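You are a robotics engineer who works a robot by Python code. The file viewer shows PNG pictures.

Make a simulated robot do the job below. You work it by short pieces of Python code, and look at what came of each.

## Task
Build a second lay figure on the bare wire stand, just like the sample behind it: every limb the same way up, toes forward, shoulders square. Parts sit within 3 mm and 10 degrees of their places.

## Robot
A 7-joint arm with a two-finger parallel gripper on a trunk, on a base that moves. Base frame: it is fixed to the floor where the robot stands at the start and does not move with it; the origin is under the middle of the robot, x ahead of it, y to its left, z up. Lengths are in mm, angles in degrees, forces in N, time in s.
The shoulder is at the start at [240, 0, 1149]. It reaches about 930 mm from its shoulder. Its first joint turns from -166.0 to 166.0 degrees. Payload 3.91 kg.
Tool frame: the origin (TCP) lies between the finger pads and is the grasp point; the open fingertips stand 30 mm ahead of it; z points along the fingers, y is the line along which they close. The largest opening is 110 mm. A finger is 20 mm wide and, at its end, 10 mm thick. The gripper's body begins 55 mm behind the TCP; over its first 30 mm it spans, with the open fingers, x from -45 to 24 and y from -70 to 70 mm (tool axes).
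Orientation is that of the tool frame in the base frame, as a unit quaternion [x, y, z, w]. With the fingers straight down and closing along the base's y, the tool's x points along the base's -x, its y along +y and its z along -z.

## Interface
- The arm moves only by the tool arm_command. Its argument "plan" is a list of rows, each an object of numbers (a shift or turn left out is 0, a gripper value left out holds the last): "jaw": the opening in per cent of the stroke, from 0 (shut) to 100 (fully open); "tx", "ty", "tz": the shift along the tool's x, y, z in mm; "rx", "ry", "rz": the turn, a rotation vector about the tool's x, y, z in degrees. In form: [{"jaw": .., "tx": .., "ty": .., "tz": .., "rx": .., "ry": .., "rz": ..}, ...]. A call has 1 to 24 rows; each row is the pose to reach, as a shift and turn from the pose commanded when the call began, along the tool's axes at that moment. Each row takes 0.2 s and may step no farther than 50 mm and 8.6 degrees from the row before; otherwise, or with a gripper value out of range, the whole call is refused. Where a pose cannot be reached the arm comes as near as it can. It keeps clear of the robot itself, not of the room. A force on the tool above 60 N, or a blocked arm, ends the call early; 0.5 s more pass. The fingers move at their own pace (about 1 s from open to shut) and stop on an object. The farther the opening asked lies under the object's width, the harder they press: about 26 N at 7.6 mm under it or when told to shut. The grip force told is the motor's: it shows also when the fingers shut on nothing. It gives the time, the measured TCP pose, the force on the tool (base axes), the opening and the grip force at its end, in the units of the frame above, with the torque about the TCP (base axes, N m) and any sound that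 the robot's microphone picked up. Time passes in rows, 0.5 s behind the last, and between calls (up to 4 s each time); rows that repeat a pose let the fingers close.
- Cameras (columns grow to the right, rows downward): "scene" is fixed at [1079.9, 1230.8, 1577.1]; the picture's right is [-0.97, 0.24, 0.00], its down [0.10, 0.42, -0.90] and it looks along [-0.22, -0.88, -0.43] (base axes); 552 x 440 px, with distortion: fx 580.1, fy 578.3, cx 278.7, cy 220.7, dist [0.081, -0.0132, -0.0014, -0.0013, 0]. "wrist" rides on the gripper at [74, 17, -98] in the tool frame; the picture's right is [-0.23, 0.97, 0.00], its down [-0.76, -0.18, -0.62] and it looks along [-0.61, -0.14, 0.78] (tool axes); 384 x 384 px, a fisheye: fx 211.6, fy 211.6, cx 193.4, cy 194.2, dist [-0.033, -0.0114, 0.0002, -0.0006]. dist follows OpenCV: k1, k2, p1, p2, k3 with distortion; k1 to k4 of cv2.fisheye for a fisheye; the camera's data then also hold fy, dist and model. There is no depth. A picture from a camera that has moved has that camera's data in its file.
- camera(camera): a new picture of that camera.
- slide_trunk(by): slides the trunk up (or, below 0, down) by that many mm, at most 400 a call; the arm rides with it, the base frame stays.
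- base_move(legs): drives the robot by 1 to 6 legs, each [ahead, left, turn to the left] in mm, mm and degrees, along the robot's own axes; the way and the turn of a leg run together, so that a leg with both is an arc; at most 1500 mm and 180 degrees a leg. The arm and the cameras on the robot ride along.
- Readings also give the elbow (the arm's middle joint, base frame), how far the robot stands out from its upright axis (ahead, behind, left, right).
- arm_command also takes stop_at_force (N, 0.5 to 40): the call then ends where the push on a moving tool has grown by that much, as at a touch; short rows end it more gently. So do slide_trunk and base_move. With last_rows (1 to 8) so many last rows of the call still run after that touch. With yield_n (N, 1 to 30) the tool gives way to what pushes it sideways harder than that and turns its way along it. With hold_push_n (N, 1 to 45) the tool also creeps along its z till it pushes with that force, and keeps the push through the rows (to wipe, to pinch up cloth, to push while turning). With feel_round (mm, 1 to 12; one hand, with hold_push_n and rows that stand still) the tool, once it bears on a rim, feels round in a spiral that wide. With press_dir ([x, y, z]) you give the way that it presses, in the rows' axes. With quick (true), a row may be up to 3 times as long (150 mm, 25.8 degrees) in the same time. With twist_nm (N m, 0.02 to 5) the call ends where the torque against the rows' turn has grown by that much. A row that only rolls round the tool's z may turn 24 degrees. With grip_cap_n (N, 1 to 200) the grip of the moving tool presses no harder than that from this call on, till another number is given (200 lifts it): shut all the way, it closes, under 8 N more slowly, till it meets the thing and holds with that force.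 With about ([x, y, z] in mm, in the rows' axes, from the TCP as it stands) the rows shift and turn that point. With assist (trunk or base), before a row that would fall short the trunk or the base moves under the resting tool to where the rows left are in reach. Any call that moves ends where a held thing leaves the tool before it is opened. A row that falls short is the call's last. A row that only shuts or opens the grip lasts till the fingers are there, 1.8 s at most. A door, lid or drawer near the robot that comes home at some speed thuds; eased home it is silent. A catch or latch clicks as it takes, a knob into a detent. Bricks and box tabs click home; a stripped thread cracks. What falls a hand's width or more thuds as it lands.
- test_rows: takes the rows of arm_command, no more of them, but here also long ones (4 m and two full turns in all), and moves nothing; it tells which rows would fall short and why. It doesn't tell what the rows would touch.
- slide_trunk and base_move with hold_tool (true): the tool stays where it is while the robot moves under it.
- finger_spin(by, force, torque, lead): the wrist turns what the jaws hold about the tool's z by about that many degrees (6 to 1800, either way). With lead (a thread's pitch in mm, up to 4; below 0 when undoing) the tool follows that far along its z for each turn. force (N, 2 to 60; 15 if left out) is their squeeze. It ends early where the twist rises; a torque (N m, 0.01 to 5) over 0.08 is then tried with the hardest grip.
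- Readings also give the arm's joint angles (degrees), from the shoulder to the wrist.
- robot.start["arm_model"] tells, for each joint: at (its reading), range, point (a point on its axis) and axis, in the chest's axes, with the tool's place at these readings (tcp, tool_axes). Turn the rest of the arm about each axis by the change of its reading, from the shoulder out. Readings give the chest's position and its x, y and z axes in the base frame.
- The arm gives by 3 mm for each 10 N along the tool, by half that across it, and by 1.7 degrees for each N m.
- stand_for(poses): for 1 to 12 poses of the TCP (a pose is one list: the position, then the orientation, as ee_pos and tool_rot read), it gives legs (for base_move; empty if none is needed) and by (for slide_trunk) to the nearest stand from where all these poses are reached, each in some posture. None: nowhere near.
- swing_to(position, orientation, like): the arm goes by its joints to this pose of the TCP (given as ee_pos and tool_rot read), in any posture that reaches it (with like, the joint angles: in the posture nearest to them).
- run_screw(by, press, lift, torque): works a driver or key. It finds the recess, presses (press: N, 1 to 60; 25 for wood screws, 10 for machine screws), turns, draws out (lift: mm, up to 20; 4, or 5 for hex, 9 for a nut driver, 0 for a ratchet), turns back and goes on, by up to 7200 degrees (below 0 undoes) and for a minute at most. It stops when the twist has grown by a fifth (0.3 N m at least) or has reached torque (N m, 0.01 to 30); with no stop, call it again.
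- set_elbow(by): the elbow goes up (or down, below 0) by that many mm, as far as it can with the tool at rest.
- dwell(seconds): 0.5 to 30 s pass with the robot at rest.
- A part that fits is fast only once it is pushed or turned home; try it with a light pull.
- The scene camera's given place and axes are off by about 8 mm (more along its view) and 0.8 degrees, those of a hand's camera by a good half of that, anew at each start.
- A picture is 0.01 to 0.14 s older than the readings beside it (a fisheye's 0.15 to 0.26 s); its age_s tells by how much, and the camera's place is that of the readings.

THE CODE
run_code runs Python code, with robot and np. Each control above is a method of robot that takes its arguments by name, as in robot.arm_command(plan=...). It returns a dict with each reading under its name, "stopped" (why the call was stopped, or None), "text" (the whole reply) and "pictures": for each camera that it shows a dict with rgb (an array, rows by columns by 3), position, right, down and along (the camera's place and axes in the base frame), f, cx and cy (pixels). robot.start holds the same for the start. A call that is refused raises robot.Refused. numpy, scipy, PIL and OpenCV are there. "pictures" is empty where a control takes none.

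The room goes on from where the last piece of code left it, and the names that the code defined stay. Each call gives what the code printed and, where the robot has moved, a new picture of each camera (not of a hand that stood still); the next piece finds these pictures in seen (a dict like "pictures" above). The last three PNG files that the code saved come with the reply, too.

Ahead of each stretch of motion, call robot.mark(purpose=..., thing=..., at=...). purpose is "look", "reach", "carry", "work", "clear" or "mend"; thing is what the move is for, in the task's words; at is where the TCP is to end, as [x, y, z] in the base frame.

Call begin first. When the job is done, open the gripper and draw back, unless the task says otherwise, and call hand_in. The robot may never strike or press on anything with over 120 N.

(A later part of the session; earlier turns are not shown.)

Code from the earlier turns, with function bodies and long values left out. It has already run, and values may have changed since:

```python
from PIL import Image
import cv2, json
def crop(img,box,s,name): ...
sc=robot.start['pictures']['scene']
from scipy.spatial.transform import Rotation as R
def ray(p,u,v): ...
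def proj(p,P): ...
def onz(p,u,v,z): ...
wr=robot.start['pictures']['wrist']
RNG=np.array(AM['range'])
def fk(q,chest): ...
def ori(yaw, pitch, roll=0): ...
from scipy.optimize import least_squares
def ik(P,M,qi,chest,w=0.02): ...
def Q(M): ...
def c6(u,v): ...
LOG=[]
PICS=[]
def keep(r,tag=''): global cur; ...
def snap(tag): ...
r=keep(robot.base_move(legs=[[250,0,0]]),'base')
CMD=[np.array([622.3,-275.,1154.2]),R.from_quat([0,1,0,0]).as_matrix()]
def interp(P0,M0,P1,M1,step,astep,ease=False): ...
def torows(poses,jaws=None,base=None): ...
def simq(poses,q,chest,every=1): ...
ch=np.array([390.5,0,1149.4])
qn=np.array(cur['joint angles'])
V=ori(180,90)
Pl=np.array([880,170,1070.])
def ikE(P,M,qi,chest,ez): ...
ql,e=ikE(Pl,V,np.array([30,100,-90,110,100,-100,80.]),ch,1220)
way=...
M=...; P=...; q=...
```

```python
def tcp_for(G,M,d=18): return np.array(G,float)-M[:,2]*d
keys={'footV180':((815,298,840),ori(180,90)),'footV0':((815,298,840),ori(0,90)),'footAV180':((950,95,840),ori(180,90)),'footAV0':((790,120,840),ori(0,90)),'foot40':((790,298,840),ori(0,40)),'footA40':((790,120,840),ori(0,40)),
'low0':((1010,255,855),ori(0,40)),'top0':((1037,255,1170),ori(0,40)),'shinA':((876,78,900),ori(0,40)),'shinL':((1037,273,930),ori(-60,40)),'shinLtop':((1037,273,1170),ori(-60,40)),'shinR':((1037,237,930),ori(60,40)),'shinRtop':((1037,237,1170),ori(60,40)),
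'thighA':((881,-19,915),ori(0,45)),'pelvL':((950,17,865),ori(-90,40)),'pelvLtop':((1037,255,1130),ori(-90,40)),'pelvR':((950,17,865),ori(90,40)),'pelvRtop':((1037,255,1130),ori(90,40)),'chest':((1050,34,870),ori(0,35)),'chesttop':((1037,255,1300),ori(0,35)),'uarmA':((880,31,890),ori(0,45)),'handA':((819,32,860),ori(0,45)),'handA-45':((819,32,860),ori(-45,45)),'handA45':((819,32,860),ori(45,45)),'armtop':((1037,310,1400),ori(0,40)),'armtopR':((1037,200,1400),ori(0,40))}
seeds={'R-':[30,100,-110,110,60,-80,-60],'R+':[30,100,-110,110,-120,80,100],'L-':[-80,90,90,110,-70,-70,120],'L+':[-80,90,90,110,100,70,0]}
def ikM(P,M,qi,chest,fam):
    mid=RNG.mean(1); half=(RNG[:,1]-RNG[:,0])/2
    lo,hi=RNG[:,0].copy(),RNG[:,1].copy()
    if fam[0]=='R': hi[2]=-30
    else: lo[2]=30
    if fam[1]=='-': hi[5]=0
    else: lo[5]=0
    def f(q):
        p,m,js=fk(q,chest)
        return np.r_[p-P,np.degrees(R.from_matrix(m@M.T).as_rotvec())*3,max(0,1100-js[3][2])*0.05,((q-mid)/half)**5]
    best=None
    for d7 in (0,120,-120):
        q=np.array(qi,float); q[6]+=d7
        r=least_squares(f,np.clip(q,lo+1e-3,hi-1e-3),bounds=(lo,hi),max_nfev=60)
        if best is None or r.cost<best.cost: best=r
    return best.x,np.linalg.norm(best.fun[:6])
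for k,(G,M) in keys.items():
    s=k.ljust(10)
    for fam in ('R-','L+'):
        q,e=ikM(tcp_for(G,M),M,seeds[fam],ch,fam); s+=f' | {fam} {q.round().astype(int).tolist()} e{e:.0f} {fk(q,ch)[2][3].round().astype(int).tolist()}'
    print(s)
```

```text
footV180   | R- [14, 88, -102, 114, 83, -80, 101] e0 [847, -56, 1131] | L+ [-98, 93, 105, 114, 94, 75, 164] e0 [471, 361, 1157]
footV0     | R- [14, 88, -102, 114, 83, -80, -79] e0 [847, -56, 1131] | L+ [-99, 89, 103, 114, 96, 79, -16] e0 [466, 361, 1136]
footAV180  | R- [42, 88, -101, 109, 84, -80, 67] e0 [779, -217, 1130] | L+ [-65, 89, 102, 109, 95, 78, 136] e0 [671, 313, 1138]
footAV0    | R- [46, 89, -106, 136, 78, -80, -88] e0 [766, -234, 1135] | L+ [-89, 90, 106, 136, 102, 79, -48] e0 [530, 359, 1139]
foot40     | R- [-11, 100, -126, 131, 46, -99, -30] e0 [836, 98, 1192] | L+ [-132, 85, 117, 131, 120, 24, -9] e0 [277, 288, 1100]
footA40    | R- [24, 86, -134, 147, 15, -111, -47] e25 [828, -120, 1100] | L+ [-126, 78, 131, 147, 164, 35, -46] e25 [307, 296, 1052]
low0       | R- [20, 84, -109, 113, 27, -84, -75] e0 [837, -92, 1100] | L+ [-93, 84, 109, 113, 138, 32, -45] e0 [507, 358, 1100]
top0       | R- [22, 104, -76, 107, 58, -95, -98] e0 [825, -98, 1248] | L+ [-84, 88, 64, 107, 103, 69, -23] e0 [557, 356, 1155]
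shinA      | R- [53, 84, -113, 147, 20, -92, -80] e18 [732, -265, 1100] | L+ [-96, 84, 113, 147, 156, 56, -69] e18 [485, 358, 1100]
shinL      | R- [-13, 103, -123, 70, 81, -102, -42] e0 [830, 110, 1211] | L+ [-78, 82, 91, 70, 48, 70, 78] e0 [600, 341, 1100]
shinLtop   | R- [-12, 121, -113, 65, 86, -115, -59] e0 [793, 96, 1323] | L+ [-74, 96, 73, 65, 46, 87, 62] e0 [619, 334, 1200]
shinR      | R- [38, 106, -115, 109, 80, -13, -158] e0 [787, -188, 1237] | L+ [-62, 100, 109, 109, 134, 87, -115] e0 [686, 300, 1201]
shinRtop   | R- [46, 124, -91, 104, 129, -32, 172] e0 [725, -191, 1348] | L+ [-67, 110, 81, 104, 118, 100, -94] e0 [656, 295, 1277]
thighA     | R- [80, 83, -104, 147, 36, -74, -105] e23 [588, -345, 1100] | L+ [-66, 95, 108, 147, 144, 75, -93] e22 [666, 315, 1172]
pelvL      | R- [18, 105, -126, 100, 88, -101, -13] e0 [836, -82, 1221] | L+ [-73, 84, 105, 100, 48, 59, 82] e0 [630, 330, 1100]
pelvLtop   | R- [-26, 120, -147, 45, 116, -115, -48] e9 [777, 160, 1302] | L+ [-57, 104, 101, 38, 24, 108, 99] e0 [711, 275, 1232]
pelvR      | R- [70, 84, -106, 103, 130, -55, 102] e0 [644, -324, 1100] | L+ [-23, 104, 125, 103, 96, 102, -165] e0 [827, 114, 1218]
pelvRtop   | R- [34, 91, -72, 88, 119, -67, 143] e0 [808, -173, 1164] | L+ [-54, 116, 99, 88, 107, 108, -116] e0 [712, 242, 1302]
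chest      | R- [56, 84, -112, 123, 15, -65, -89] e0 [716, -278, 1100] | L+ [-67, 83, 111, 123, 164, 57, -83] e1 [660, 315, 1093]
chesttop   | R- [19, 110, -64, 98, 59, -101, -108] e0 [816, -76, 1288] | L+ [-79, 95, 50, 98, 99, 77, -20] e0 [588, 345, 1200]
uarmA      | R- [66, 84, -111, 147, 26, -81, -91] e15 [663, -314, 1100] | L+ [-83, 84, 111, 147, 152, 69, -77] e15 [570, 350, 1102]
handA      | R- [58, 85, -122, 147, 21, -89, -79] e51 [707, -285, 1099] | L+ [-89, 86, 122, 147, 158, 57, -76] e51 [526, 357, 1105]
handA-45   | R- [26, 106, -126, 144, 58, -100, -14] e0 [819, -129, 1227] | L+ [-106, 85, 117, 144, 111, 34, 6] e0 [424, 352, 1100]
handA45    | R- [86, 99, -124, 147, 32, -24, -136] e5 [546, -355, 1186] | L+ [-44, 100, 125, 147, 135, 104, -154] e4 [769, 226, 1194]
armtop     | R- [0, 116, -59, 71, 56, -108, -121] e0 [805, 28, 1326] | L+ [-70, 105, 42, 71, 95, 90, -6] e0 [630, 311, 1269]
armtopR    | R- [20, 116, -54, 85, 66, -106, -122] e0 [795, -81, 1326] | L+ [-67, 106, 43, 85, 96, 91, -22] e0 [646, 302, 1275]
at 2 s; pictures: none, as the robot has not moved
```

```python
Pl=np.array([870,180,1110.])
ql,e=ikE(Pl,V,np.array([-75,105,80,110,80,90,140.]),ch,1240); print(ql.round(),e,fk(ql,ch)[2][3].round())
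for t in np.linspace(0,1,9):
    p_,m_,js=fk(qn+(ql-qn)*t,ch); print(p_.round(),m_[:,2].round(1),js[3].round(),js[5].round())
robot.mark(purpose='reach',thing='foot',at=Pl.tolist())
try:
    r=keep(robot.swing_to(position=Pl.tolist(),orientation=Q(V),like=ql.tolist()),'swing'); print(r['text']); CMD=[Pl.copy(),V.copy()]
    p=snap('over'); crop(p['rgb'],(0,0,384,260),3.5,'a.png')
except robot.Refused as e: print('refused',e)
```

```text
[-85. 103.  73. 114.  71. 100. 147.] 3.366799057960759e-13 [ 556.  344. 1240.]
[ 623. -275. 1154.] [-0. -0. -1.] [ 842.  -17. 1231.] [ 623. -275. 1359.]
[ 702. -368. 1184.] [ 0.1 -0.5 -0.8] [ 840.   46. 1232.] [ 683. -256. 1355.]
[ 802. -401. 1267.] [ 0.3 -0.9 -0.4] [ 826.  107. 1233.] [ 740. -224. 1351.]
[ 862. -372. 1355.] [ 0.3 -0.9  0. ] [ 801.  164. 1235.] [ 791. -179. 1346.]
[ 868. -318. 1393.] [ 0.2 -1.   0.3] [ 767.  217. 1236.] [ 834. -123. 1341.]
[ 858. -260. 1352.] [-0.  -1.   0.1] [ 724.  262. 1237.] [ 865.  -56. 1335.]
[ 871. -171. 1254.] [-0.1 -0.9 -0.4] [ 673.  299. 1238.] [ 883.   19. 1329.]
[ 893.  -20. 1155.] [ 0.  -0.6 -0.8] [ 617.  327. 1239.] [ 885.   99. 1322.]
[ 870.  180. 1110.] [-0.  0. -1.] [ 556.  344. 1240.] [ 870.  180. 1315.]
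clock: 8.9
ee_pos: [871.0, 179.9, 1109.4]
tool_rot: [-0.001, 1.0, -0.001, 0.0]
wrist_force: [0.7, -0.2, 0.2]
moment: [-0.02, 0.02, 0.02]
grip_width: 110.0
finger_force: 0.1
joint angles: [-85.4, 104.9, 73.8, 113.9, 69.5, 98.1, 147.7]
elbow: [550.7, 342.1, 1250.4]
trunk travel left (down, up): [-664.0, 18.0]
robot x, y, heading: [252.9, 0.4, -0.2]
stands out: [670.0, 340.0, 415.0, 340.0]
chest position: [390.8, 0.2, 1149.4]
chest axes: [[1.0, 0.0, 0.0], [0.0, 1.0, 0.0], [0.0, 0.0, 1.0]]
at 9 s; pictures: scene, wrist, a.png
```

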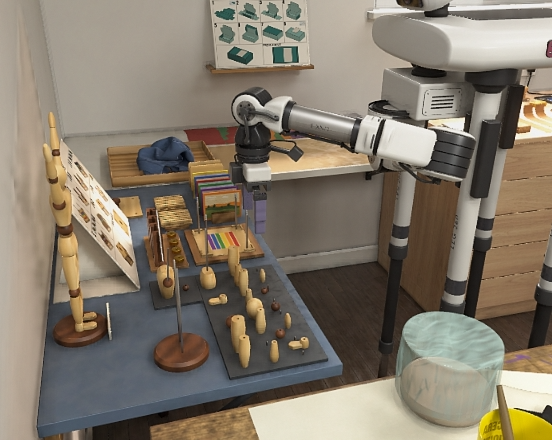

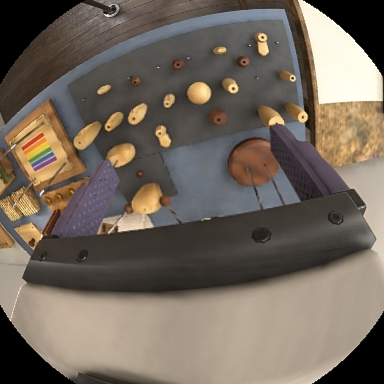

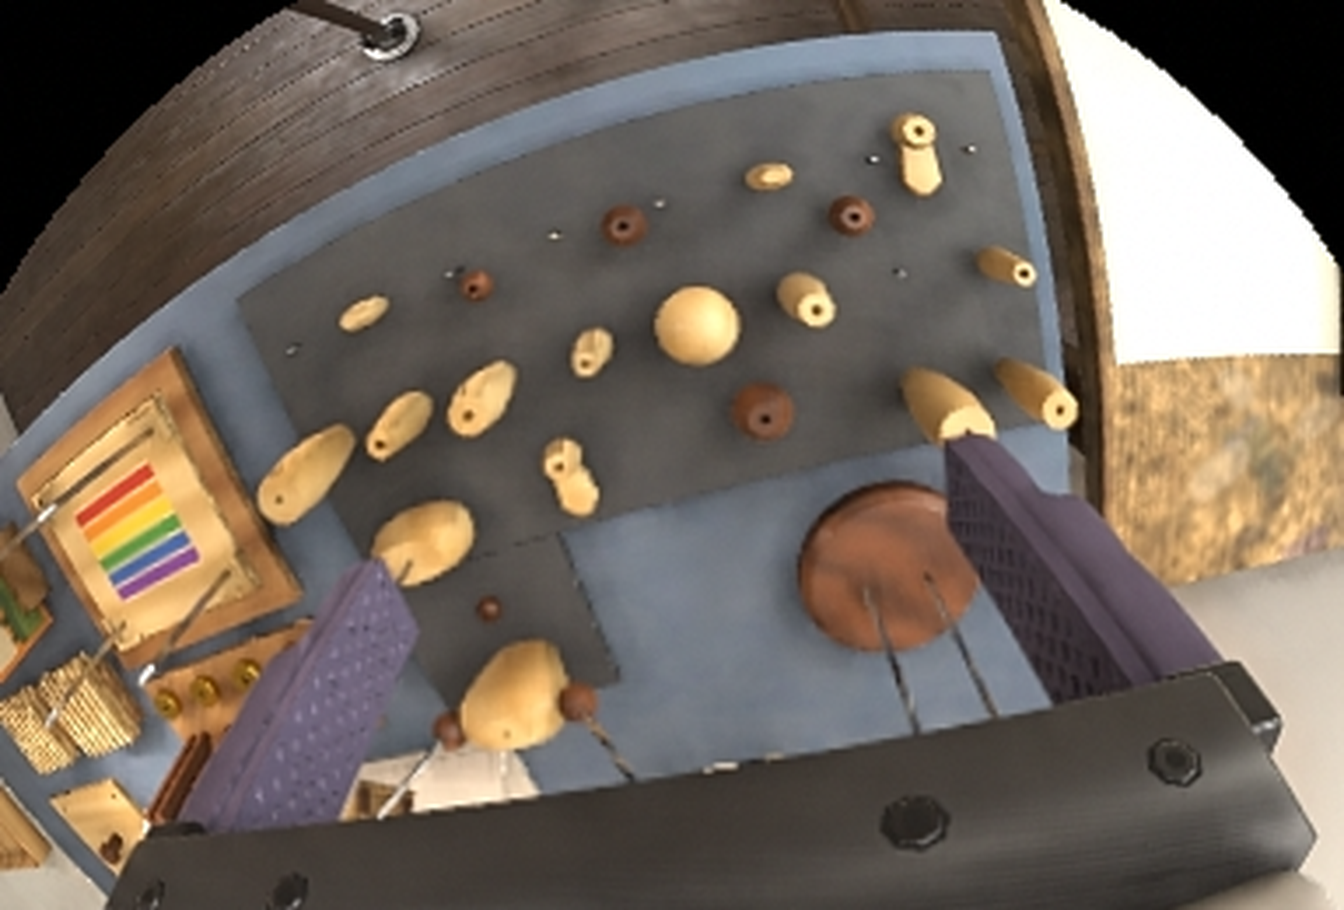

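```python
def un(U,V_,s,x0=0,y0=0): return ((U+.5)/s-.5+x0,(V_+.5)/s-.5+y0)
def tri(rays):
    A=np.zeros((3,3)); b=np.zeros(3)
    for o,d in rays: Mx=np.eye(3)-np.outer(d,d); A+=Mx; b+=Mx@o
    X=np.linalg.solve(A,b); return X,[round(float(np.linalg.norm(np.cross(X-o,d))),1) for o,d in rays]
W1={'footB':(918,130),'farmB':(1023,272),'shinB':(1059,410),'thighB':(968,433),'uarmB':(816,310),'kneeB':(854,216),'kneeA':(623,226),'elbA':(473,289),'farmA':(585,361),'shinA':(468,414),'uarmA':(380,444),'thighA':(279,499),'footA':(562,465),'elbB':(485,613),'wRb':(866,590),'wLb':(928,576),'matFL':(990,70),'matFR':(237,299),'mat2':(620,682),'waist':(766,419)}
S1={'footB':(988,623),'farmB':(806,642),'shinB':(626,615),'thighB':(589,501),'uarmB':(723,447),'kneeB':(843,570),'kneeA':(813,410),'elbA':(746,320),'farmA':(655,327),'shinA':(623,208),'uarmA':(590,177),'thighA':(562,72),'footA':(499,363),'elbB':(275,304),'wRb':(243,640),'wLb':(255,705),'matFL':(1127,742),'matFR':(792,177),'mat2':(90,440)}
p1=PICS[-1]
for k in S1:
    X,e=tri([ray(p1,*un(*W1[k],3.5)),ray(sc,*un(*S1[k],6,140,235))]); print(k,X.round(1),e)
s2=robot.camera(camera='scene')['pictures']['scene']
crop(s2['rgb'],(220,90,320,240),6,'a.png')
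crop(p1['rgb'],(200,20,320,140),8,'b.png')
crop(p1['rgb'],(90,110,210,230),8,'c.png')
```

```text
footB [787.4 311.  856.7] [6.9, 6.9]
farmB [858.9 342.6 883.9] [6.3, 6.3]
shinB [919.9 346.6 907.8] [4.6, 4.6]
thighB [922.4 296.1 916.9] [4.3, 4.3]
uarmB [864.9 240.4 892.4] [5.0, 5.0]
kneeB [828.6 271.6 856.9] [6.2, 6.2]
kneeA [813.8 166.3 852.3] [5.8, 5.8]
elbA [822.7  86.8 844.6] [4.6, 4.6]
farmA [869.  136.2 878.1] [4.2, 4.2]
shinA [871.9  83.5 900.4] [2.8, 2.8]
uarmA [875.6  29.2 884.7] [2.4, 2.4]
thighA [877.8 -25.3 905.2] [1.1, 1.1]
footA [925.1 104.4 851.1] [3.1, 3.1]
elbB [1004.3   28.9  845. ] [1.3, 1.3]
wRb [1036.2  252.6  851.2] [2.4, 2.4]
wLb [1034.7  290.2  851.9] [3.6, 3.6]
matFL [753.1 362.3 841.3] [8.6, 8.6]
matFR [770.4 -58.4 822.4] [3.5, 3.5]
mat2 [1080.6   92.3  835.3] [0.8, 0.8]
at 9 s; pictures: a.png, b.png, c.png
```

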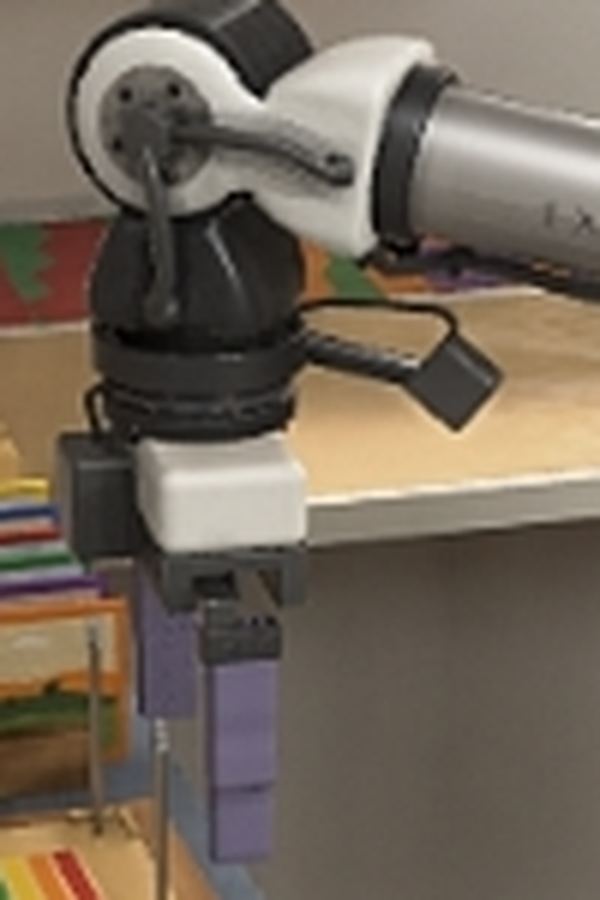

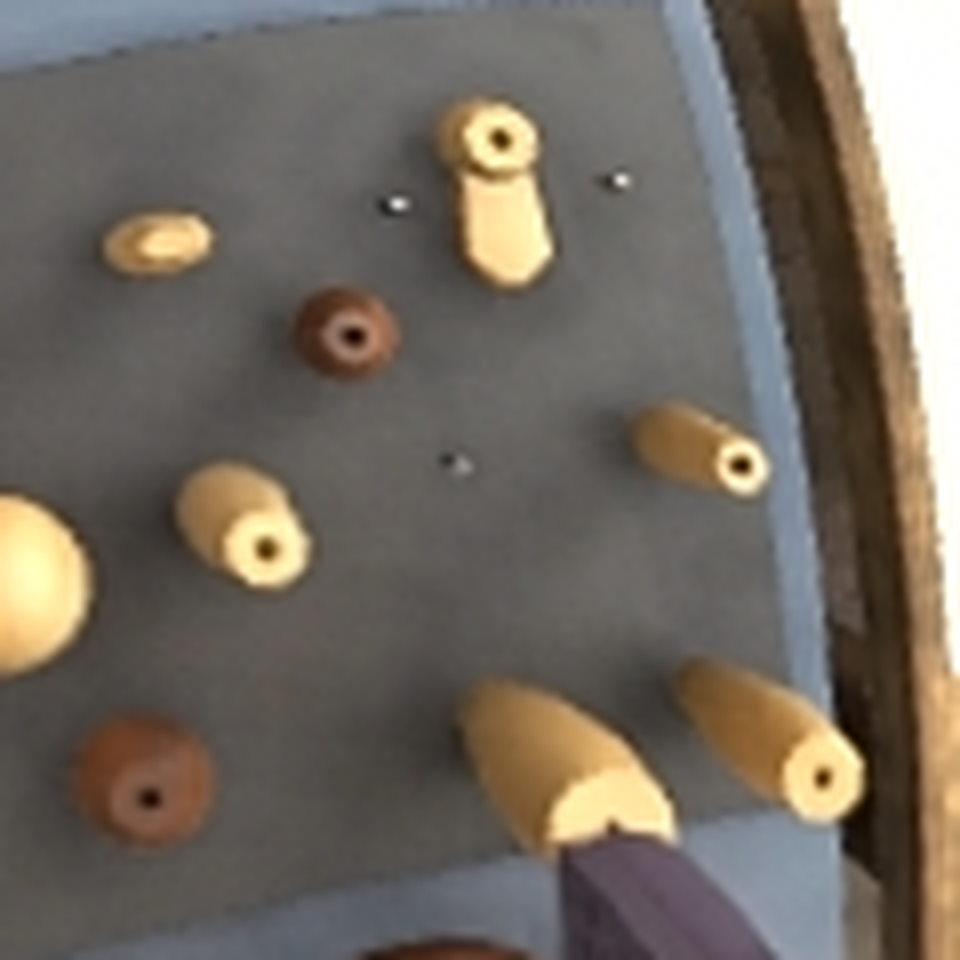

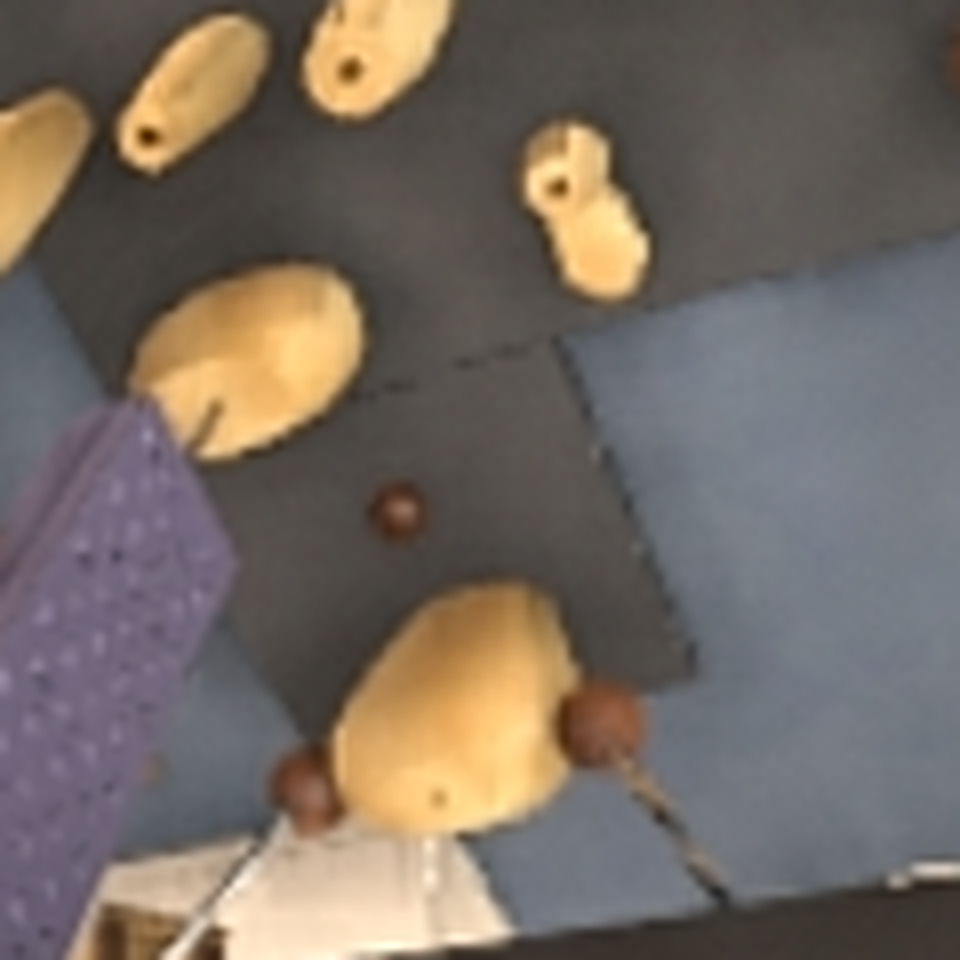

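```python
from PIL import ImageDraw
def overlay(p,box,s,name,pts=None,img=None,grid=False):
    im=Image.fromarray(p['rgb'] if img is None else img).crop(box); im=im.resize((int(im.width*s),int(im.height*s)),Image.BICUBIC); d=ImageDraw.Draw(im)
    if pts is not None:
        for u,v in pts:
            U=(u-box[0]+.5)*s-.5; W=(v-box[1]+.5)*s-.5; d.line([U-4,W,U+4,W],fill=(0,255,0)); d.line([U,W-4,U,W+4],fill=(0,255,0))
    im.save(name)
tips=np.array([[10,55,30],[-10,55,30],[10,65,30],[10,-55,30],[-10,-55,30],[10,-65,30],[-10,65,30],[-10,-65,30.]])
Tw=CMD[0]+tips@CMD[1].T
print(proj(p1,Tw).round(1))
overlay(p1,(250,105,310,165),14,'a.png',proj(p1,Tw))
overlay(p1,(80,140,140,200),14,'b.png',proj(p1,Tw))
print(proj(s2,Tw).round(1))
overlay(s2,(230,185,290,245),14,'c.png',proj(s2,Tw))
for p in PICS+[wr]:
    Rm=np.stack([p['right'],p['down'],p['along']],1); print(V.T@Rm, p['position'])
```

```text
[[268.5 137.5]
 [269.6 162.1]
 [281.7 135.6]
 [118.1 167.9]
 [128.2 188.7]
 [107.2 170.8]
 [282.1 160.1]
 [117.5 191. ]]
[[263.2 227.3]
 [253.1 228.4]
 [264.3 229.4]
 [251.7 205.3]
 [242.4 206.2]
 [250.7 203.4]
 [254.2 230.6]
 [241.5 204.4]]
[[-2.277e-01 -7.622e-01 -6.060e-01]
 [ 9.738e-01 -1.777e-01 -1.423e-01]
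 [ 8.000e-04 -6.226e-01  7.826e-01]] [ 549.8 -258.2 1252. ]
[[-0.2239 -0.7617 -0.608 ]
 [ 0.9746 -0.1735 -0.1416]
 [ 0.0024 -0.6242  0.7813]] [ 796.8  197.3 1208.6]
[[-2.280e-01 -7.610e-01 -6.073e-01]
 [ 9.737e-01 -1.780e-01 -1.426e-01]
 [ 4.000e-04 -6.238e-01  7.816e-01]] [ 298.2 -258.3 1252.9]
at 9 s; pictures: a.png, b.png, c.png
```

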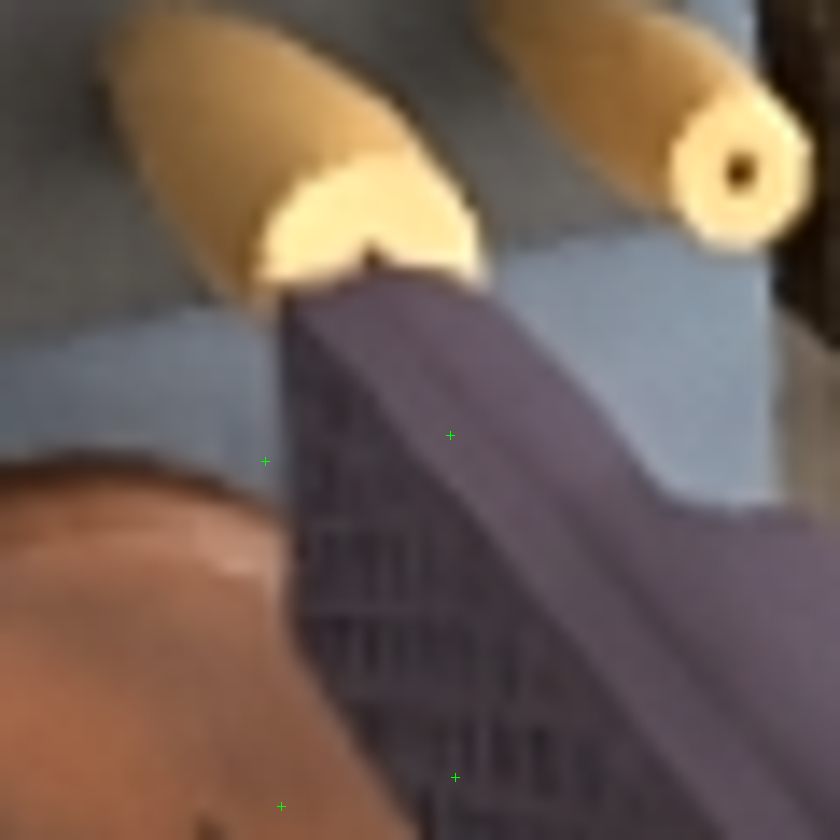

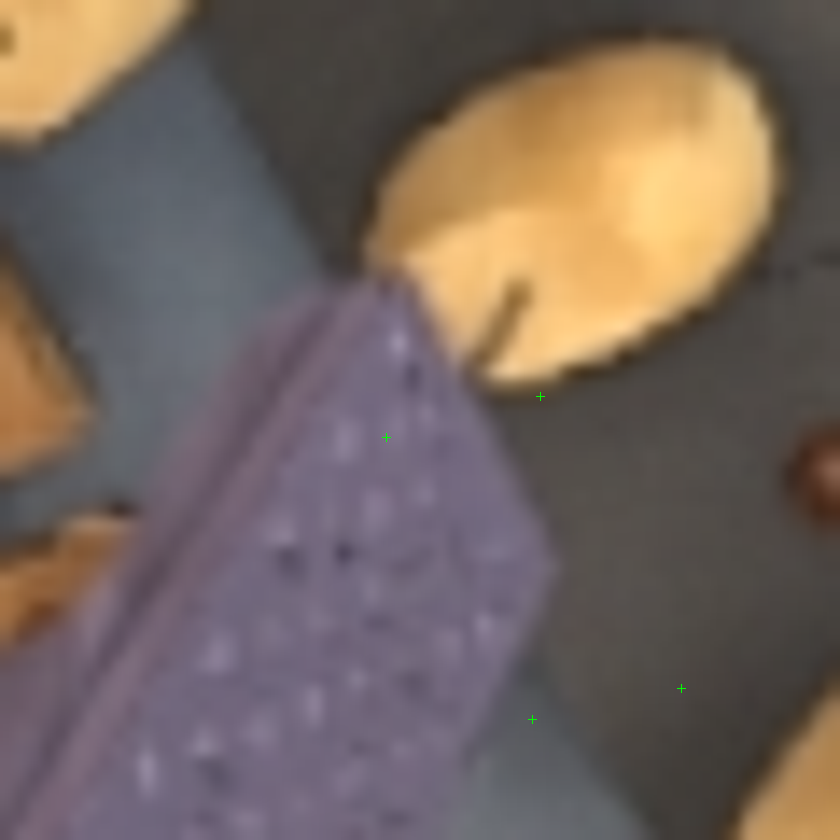

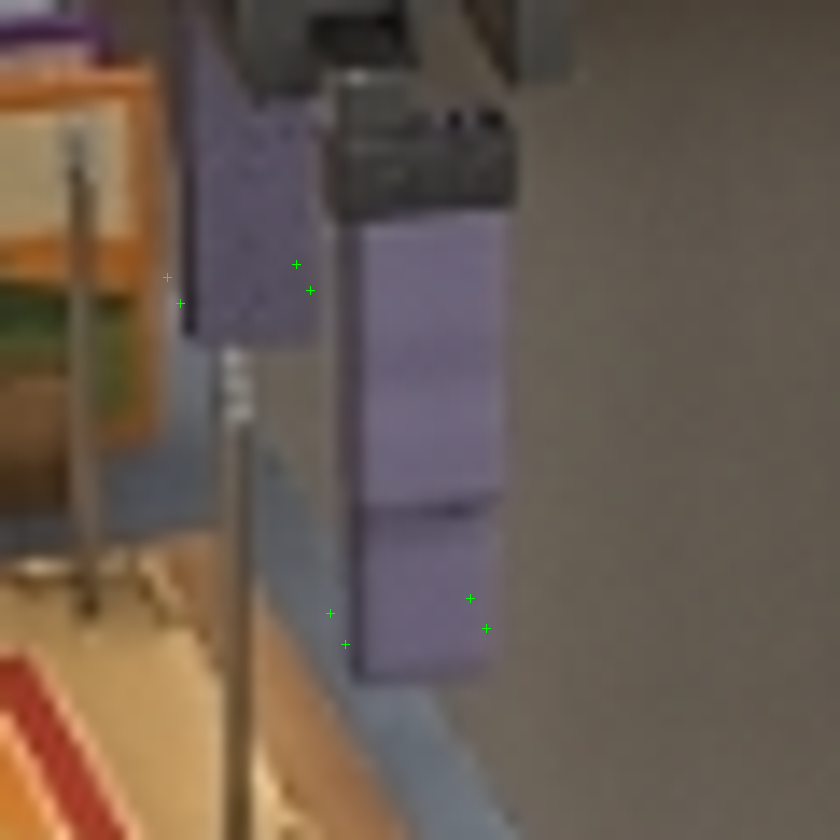

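```python
C0=np.array([73.9,16.8,-98.5]); 
RC0=R.from_matrix(np.array([[-.2272,-.7615,-.6070],[.9738,-.1772,-.1423],[.0008,-.6235,.7818]])*np.array([[1],[1],[1]])).as_matrix()
RC0=R.from_matrix(np.mean([V.T@np.stack([p['right'],p['down'],p['along']],1) for p in PICS+[wr]],0)).as_matrix()
def picpose(p):
    # tool pose of a wrist picture: mean of the TCP reading and of the camera's own reading (and the command)
    Rc=np.stack([p['right'],p['down'],p['along']],1); Ms=[R.from_quat(p['q']).as_matrix(),Rc@RC0.T]
    if p.get('cmd') is not None and p.get('usecmd',True): Ms.append(p['cmd'][1])
    M=R.from_matrix(np.array(Ms)).mean().as_matrix(); Ps=[p['ee'],p['position']-M@C0]
    if p.get('cmd') is not None and p.get('usecmd',True): Ps.append(p['cmd'][0])
    return np.mean(Ps,0),M
def snap(tag):
    ps=[robot.camera(camera='wrist')['pictures']['wrist'] for _ in range(3)]; p=ps[-1]
    p['rgb']=np.mean([a['rgb'] for a in ps],0).round().astype(np.uint8)
    p['tag']=tag; p['ee']=np.array(cur['ee_pos']); p['q']=np.array(cur['tool_rot']); p['jaw']=cur['grip_width']; p['cmd']=(CMD[0].copy(),CMD[1].copy()); PICS.append(p); return p
p1['cmd']=(CMD[0].copy(),CMD[1].copy())
CAL={'he':np.zeros(6),'sc':np.zeros(6),'dp':{},'pts':{}}
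def wcam(p,he=None,dp=None,pose=None):
    he=CAL['he'] if he is None else he
    if pose is None:
        if 'pose' not in p: p['pose']=picpose(p)
        P,M=p['pose']
        if dp is None: dp=CAL['dp'].get(p['tag'],np.zeros(6))
        P=P+dp[:3]; M=R.from_rotvec(np.radians(dp[3:])).as_matrix()@M
    else: P,M=pose
    Rc=M@R.from_rotvec(np.radians(he[3:])).as_matrix()@RC0
    return dict(position=P+M@(C0+he[:3]),right=Rc[:,0],down=Rc[:,1],along=Rc[:,2],f=p['f'],fy=p['fy'],cx=p['cx'],cy=p['cy'],dist=p['dist'],model='fisheye',rgb=p['rgb'],P=P,M=M)
RS0=R.from_matrix(np.stack([sc['right'],sc['down'],sc['along']],1)).as_matrix()
def scam(s=None,rgb=None):
    s=CAL['sc'] if s is None else s
    Rc=R.from_rotvec(np.radians(s[3:])).as_matrix()@RS0
    return dict(position=sc['position']+s[:3],right=Rc[:,0],down=Rc[:,1],along=Rc[:,2],f=sc['f'],fy=sc['fy'],cx=sc['cx'],cy=sc['cy'],dist=sc['dist'],model='radial',rgb=rgb)
def PI(tag): return [p for p in PICS if p['tag']==tag][-1]
OBS=[]   # (picture tag or 'S', name, u, v, sigma)
TOBS=[]  # (tool point, u, v, sigma) in the wrist picture
SFIX=[]  # (world point, u, v, sigma) in the scene picture
CONS=[]  # functions of the points
for k in S1:
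    sg=1.0 if k.startswith('mat') or k.startswith('w') or k in('elbB','thighB') else .5
    OBS.append(('over',k,*un(*W1[k],3.5),sg)); OBS.append(('S',k,*un(*S1[k],6,140,235),sg))
TOBS+=[((10,55,30),*un(283,292,14,250,105),.7),((-10,55,30),*un(290,625,14,250,105),.7),((10,-55,30),*un(398,268,14,80,140),.7),((-10,-55,30),*un(556,565,14,80,140),.7)]
SFIX+=[(Tw[2],*un(492,672,14,230,185),.5),(Tw[6],*un(358,686,14,230,185),.5),(Tw[3],*un(316,340,14,230,185),.5),(Tw[4],*un(192,346,14,230,185),.5)]
def same(a,b,i,s): return lambda X:[(X[a][i]-X[b][i])/s]
for a,b in [('footA','footB'),('farmA','farmB'),('shinA','shinB'),('thighA','thighB'),('uarmA','uarmB'),('kneeA','kneeB'),('elbA','elbB'),('wRb','wLb'),('matFL','matFR'),('matFL','mat2')]: CONS.append(same(a,b,2,.3))
def bundle(verbose=True):
    names=sorted({o[1] for o in OBS}); tags=sorted({o[0] for o in OBS if o[0]!='S'})
    for nme in names:
        if nme not in CAL['pts']:
            rr=[ray(scam() if o[0]=='S' else wcam(PI(o[0])),o[2],o[3]) for o in OBS if o[1]==nme]
            CAL['pts'][nme]=tri(rr)[0] if len(rr)>1 else rr[0][0]+rr[0][1]*200
    x0=np.r_[CAL['he'],CAL['sc'],np.concatenate([CAL['dp'].get(t,np.zeros(6)) for t in tags]),np.concatenate([CAL['pts'][n_] for n_ in names])]
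    grp={t:[o for o in OBS if o[0]==t] for t in tags+['S']}; ni={n_:i for i,n_ in enumerate(names)}
    G={t:(np.array([ni[o[1]] for o in g]),np.array([o[2:4] for o in g]),np.array([o[4] for o in g])[:,None]) for t,g in grp.items()}
    def f(x,det=False):
        he=x[:6]; s=x[6:12]; D=x[12:12+6*len(tags)].reshape(-1,6); X=x[12+6*len(tags):].reshape(-1,3); out=[]; dd={}
        for i,t in enumerate(tags+['S']):
            c=scam(s) if t=='S' else wcam(PI(t),he,D[i]); e=proj(c,X[G[t][0]])-G[t][1]; dd[t]=e; out.append((e/G[t][2]).ravel())
        c=wcam(p1,he,pose=(np.zeros(3),np.eye(3))); e=proj(c,[o[0] for o in TOBS])-np.array([o[1:3] for o in TOBS]); dd['T']=e; out.append((e/np.array([o[3] for o in TOBS])[:,None]).ravel())
        e=proj(scam(s),[o[0] for o in SFIX])-np.array([o[1:3] for o in SFIX]); dd['F']=e; out.append((e/np.array([o[3] for o in SFIX])[:,None]).ravel())
        Xd={n_:X[i] for n_,i in ni.items()}
        for cf in CONS: out.append(np.array(cf(Xd)))
        out+=[he/np.array([4,4,4,.45,.45,.45]),s/np.array([8,10,8,.8,.8,.8]),(D/np.array([.35,.35,.35,.09,.09,.09])).ravel()]
        return dd if det else np.concatenate(out)
    r=least_squares(f,x0,loss='soft_l1',f_scale=2); x=r.x
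    CAL['he']=x[:6]; CAL['sc']=x[6:12]; cov=np.linalg.pinv(r.jac.T@r.jac); sd=np.sqrt(np.diag(cov))
    for i,t in enumerate(tags): CAL['dp'][t]=x[12+6*i:18+6*i]
    o0=12+6*len(tags); CAL['sd']={}
    for n_,i in ni.items(): CAL['pts'][n_]=x[o0+3*i:o0+3*i+3]; CAL['sd'][n_]=sd[o0+3*i:o0+3*i+3]
    dd=f(x,True)
    print('he',x[:6].round(2),sd[:6].round(2),'\nsc',x[6:12].round(2),'cost',round(r.cost,1))
    for t in tags+['S']:
        bad=[(o[1],e.round(1).tolist()) for o,e in zip(grp[t],dd[t]) if np.linalg.norm(e)>2*o[4]]
        print(t,'rms',np.sqrt((dd[t]**2).mean()).round(2),CAL['dp'].get(t,np.zeros(6)).round(2),bad)
    print('T',dd['T'].round(1).tolist(),'F',dd['F'].round(1).tolist())
    if verbose:
        for n_ in names: print(n_,CAL['pts'][n_].round(1),CAL['sd'][n_].round(1))
bundle()
```

```text
he [-12.36   0.89   5.58  -0.08  -0.31  -0.06] [0.89 1.09 0.73 0.36 0.32 0.26] 
sc [-1.84 -0.87  2.36 -0.15  0.19  0.23] cost 13.9
over rms 0.14 [-0.04  0.    0.03  0.    0.   -0.01] []
S rms 0.17 [0. 0. 0. 0. 0. 0.] []
T [[-0.9, -1.6], [0.2, 1.6], [0.6, -0.5], [0.2, 0.8]] F [[0.2, 0.1], [-0.3, 0.2], [0.4, -0.5], [-0.1, -0.0]]
elbA [830.7  96.  860.3] [1.4 2.1 2.7]
elbB [1005.9   40.1  860.3] [2.4 3.4 2.7]
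farmA [874.9 142.1 891.3] [1.2 1.6 2. ]
farmB [864.5 339.6 891.2] [1.5 1.7 2. ]
footA [929.2 111.6 864.8] [1.5 2.  2.2]
footB [794.9 309.5 864.8] [1.6 1.6 2.2]
kneeA [821.5 170.7 865.6] [1.4 1.6 2.2]
kneeB [835.4 271.1 865.7] [1.4 1.5 2.2]
mat2 [1081.2   98.5  847.2] [2.8 3.3 2.8]
matFL [760.9 359.9 847.2] [2.2 2.3 2.8]
matFR [782.6 -34.9 847.2] [2.4 4.  2.8]
shinA [877.8  93.2 915. ] [1.1 1.8 1.9]
shinB [924.  342.8 914.9] [1.4 1.7 1.9]
thighA [883.5  -4.9 924.8] [1.3 2.9 2.2]
thighB [926.3 293.7 924.8] [1.7 1.9 2.2]
uarmA [881.4  43.6 902.3] [1.3 2.3 2. ]
uarmB [870.6 240.7 902.3] [1.2 1.3 2. ]
wLb [1036.8  288.8  860.1] [2.3 2.5 2.8]
wRb [1038.2  252.4  860.1] [2.3 2.5 2.8]
at 9 s; pictures: none, as the robot has not moved
```

```python
def path(way,step=40,astep=7.5,start=None):
    P,M=start or CMD; out=[]
    for w in way:
        P1=np.array(w[0],float); M1=w[1]; st=w[2] if len(w)>2 else step
        out+=interp(P,M,P1,M1,st,astep); P,M=P1,M1
    return out
def run(poses,jaws=None,tag='',quiet=False,**kw):
    global CMD
    if jaws is not None and np.isscalar(jaws): jaws=[jaws]*len(poses)
    i=0
    while i<len(poses):
        n=len(poses)-i; n=n if n<=24 else int(np.ceil(n/np.ceil(n/24)))
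        ps=poses[i:i+n]; r=keep(robot.arm_command(plan=torows(ps,None if jaws is None else jaws[i:i+n]),**kw),tag); i+=n
        if r['stopped']:
            CMD=[np.array(r['ee_pos']),R.from_quat(r['tool_rot']).as_matrix()]; print('STOPPED',r['text']); return r
        CMD=[ps[-1][0].copy(),ps[-1][1].copy()]
    if not quiet: brief(r)
    return r
def brief(r):
    dM=np.degrees(R.from_matrix(R.from_quat(r['tool_rot']).as_matrix()@CMD[1].T).as_rotvec())
    extra=[l for l in r['text'].split('\n') if l.split(':')[0] not in('clock','ee_pos','tool_rot','wrist_force','moment','grip_width','finger_force','joint angles','elbow','trunk travel left (down, up)','robot x, y, heading','stands out','chest position','chest axes')]
    print('t',r['clock'],'ee',r['ee_pos'],'err',(np.array(r['ee_pos'])-CMD[0]).round(1),dM.round(1),'F',r['wrist_force'],r['moment'],'jaw',r['grip_width'],r['finger_force'],'q',np.round(r['joint angles']).astype(int).tolist(),'elb',np.round(r['elbow']).tolist(),'chest',r['chest position'],extra)
def test(poses):
    for i in range(0,1):
        print(robot.test_rows(plan=torows(poses))['text'])
ps=path([((835,285,985),V)])
test(ps)
robot.mark(purpose='reach',thing='foot',at=[835,285,985])
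run(ps,jaws=50)
p2=snap('hovB')
names=sorted(CAL['pts']); overlay(p2,(0,0,384,260),3.5,'a.png',proj(wcam(p2),[CAL['pts'][n_] for n_ in names]))
```

```text
every row is in reach
t 10.4 ee [834.9, 285.0, 984.1] err [-0.1  0.  -0.9] [-0.  -0.1  0. ] F [-0.4, 0.2, -0.5] [0.01, 0.01, 0.0] jaw 50.0 0.0 q [-97, 94, 86, 115, 85, 92, 162] elb [481.0, 361.0, 1175.0] chest [390.8, 0.2, 1149.5] ["joints allow a turn about the tool's z of: [10.0, -310.0]"]
at 10 s; pictures: scene, wrist, a.png
```

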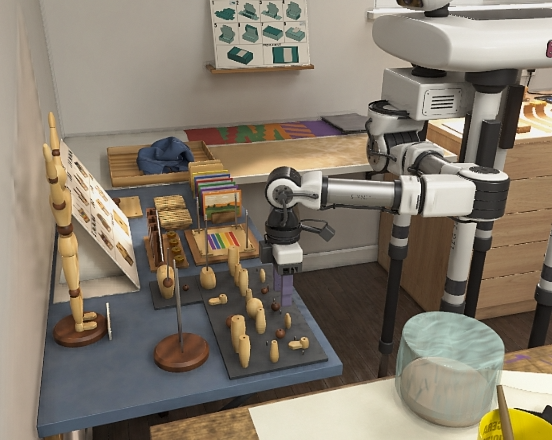

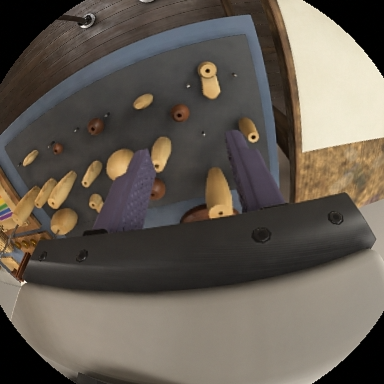

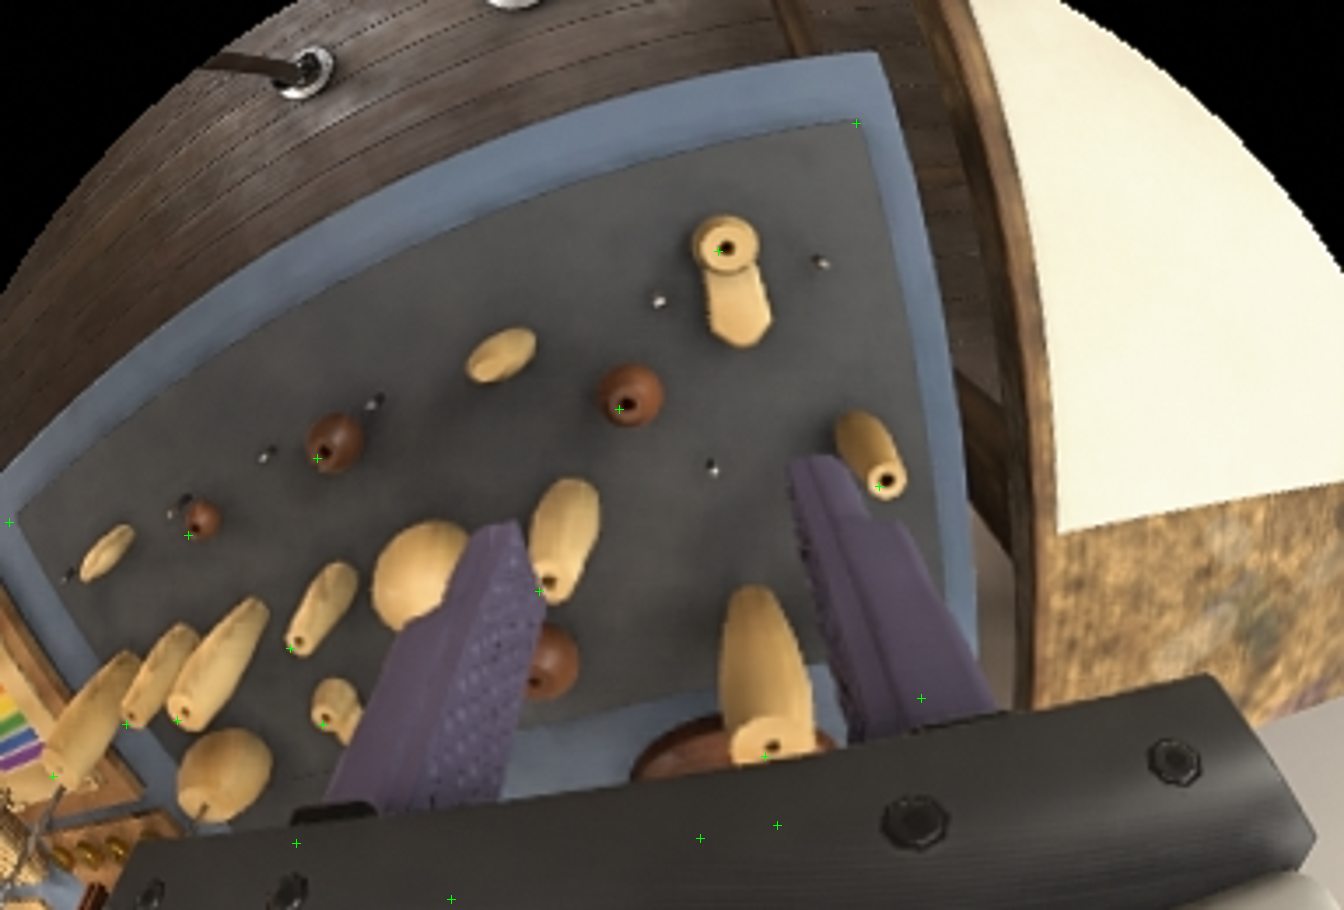

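```python
def dark(p,u,v,rad=2.2,it=4):
    g=p['rgb'][...,0].astype(float)
    for _ in range(it):
        xs=np.arange(-rad,rad+.01,.25); X,Y=np.meshgrid(xs,xs); m=X**2+Y**2<=rad**2
        val=cv2.remap(g.astype(np.float32),(X+u).astype(np.float32),(Y+v).astype(np.float32),cv2.INTER_CUBIC)
        lo=val[m].min(); hi=np.percentile(val[m],80); w=np.clip(lo+.6*(hi-lo)-val,0,None)*m
        u+=(w*X).sum()/w.sum(); v+=(w*Y).sum()/w.sum()
    return u,v
def addobs(tag,d,s=3.5,x0=0,y0=0,sg=.3,auto=True,rad=2.2):
    global OBS
    for k,uv in d.items():
        u,v=un(*uv,s,x0,y0)
        if auto:
            u2,v2=dark(PI(tag),u,v,rad)
            if np.hypot(u2-u,v2-v)>1.2: print('moved',k,round(u2-u,1),round(v2-v,1))
            u,v=u2,v2
        OBS=[o for o in OBS if not(o[0]==tag and o[1]==k)]+[(tag,k,u,v,sg)]
addobs('over',{k:W1[k] for k in W1 if k[:3]!='mat' and k not in('wRb','wLb','thighB','elbB')},rad=1.8)
addobs('hovB',{'footB':(727,247),'kneeB':(626,404),'farmB':(886,480),'uarmB':(549,582),'thighB':(772,746),'kneeA':(324,452),'elbA':(194,528),'farmA':(299,641),'shinA':(186,713),'uarmA':(134,718),'footA':(329,717)})
addobs('hovB',{'matFL':(862,119),'matFR':(16,516),'tabFL':(877,53)},auto=False,sg=.6)
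addobs('over',{'tabFL':(996,32)},auto=False,sg=.6)
OBS.append(('S','tabFL',*un(1092,922,3.5,30,100),.7))
s3=robot.camera(camera='scene')['pictures']['scene']
overlay(p2,(205,115,265,175),14,'a.png')
overlay(p2,(110,135,170,195),14,'b.png')
Tw2=CMD[0]+np.array([[10,35,30],[-10,35,30],[10,-25,30],[-10,-25,30]])@CMD[1].T
overlay(s3,(255,260,315,320),14,'c.png',proj(scam(),Tw2))
bundle()
```

```text
he [-12.12   1.5    4.81   0.15  -0.24   0.  ] [0.77 0.62 0.71 0.16 0.24 0.21] 
sc [ 1.27 19.21 13.42 -0.09  0.04  0.22] cost 22.6
hovB rms 0.08 [ 0.08 -0.3   0.24 -0.07 -0.02 -0.  ] []
over rms 0.16 [-0.19  0.18 -0.03  0.05  0.03 -0.02] []
S rms 0.25 [0. 0. 0. 0. 0. 0.] []
T [[-1.2, -1.4], [-0.1, 1.7], [1.2, -0.6], [0.8, 0.6]] F [[0.1, -0.3], [-0.3, -0.2], [0.4, -0.5], [0.2, -0.0]]
elbA [830.1  93.2 855. ] [1.  1.1 1.6]
elbB [1008.8   36.5  855. ] [2.3 2.5 1.6]
farmA [876.  140.4 886.2] [0.9 0.9 1.3]
farmB [865.2 342.2 886.2] [0.9 0.7 1.3]
footA [930.8 107.9 859. ] [1.2 1.1 1.5]
footB [794.2 311.4 859. ] [0.8 0.7 1.5]
kneeA [820.8 169.6 860.7] [0.9 0.8 1.5]
kneeB [835.4 272.  860.7] [0.8 0.6 1.5]
mat2 [1085.8   95.6  841.2] [2.5 2.6 2.1]
matFL [758.8 362.7 841.2] [1.1 1.1 2.1]
matFR [781.4 -40.  841.2] [1.7 2.8 2.1]
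shinA [878.8  90.7 910. ] [0.9 1.  1.2]
shinB [925.4 344.9 910. ] [1.  1.  1.2]
tabFL [733.7 375.  834.5] [1.1 1.2 2.2]
thighA [884.1  -9.6 920.4] [1.2 1.6 1.5]
thighB [927.5 295.5 920.4] [1.4 0.7 1.5]
uarmA [881.9  39.7 897.3] [1.1 1.2 1.2]
uarmB [870.8 241.2 897.3] [0.8 0.6 1.2]
wLb [1040.4  289.5  854.3] [2.1 2.1 2.1]
wRb [1041.7  252.5  854.3] [2.  2.1 2.1]
waist [893.  208.5 962.7] [0.6 0.6 0.2]
at 10 s; pictures: a.png, b.png, c.png
```

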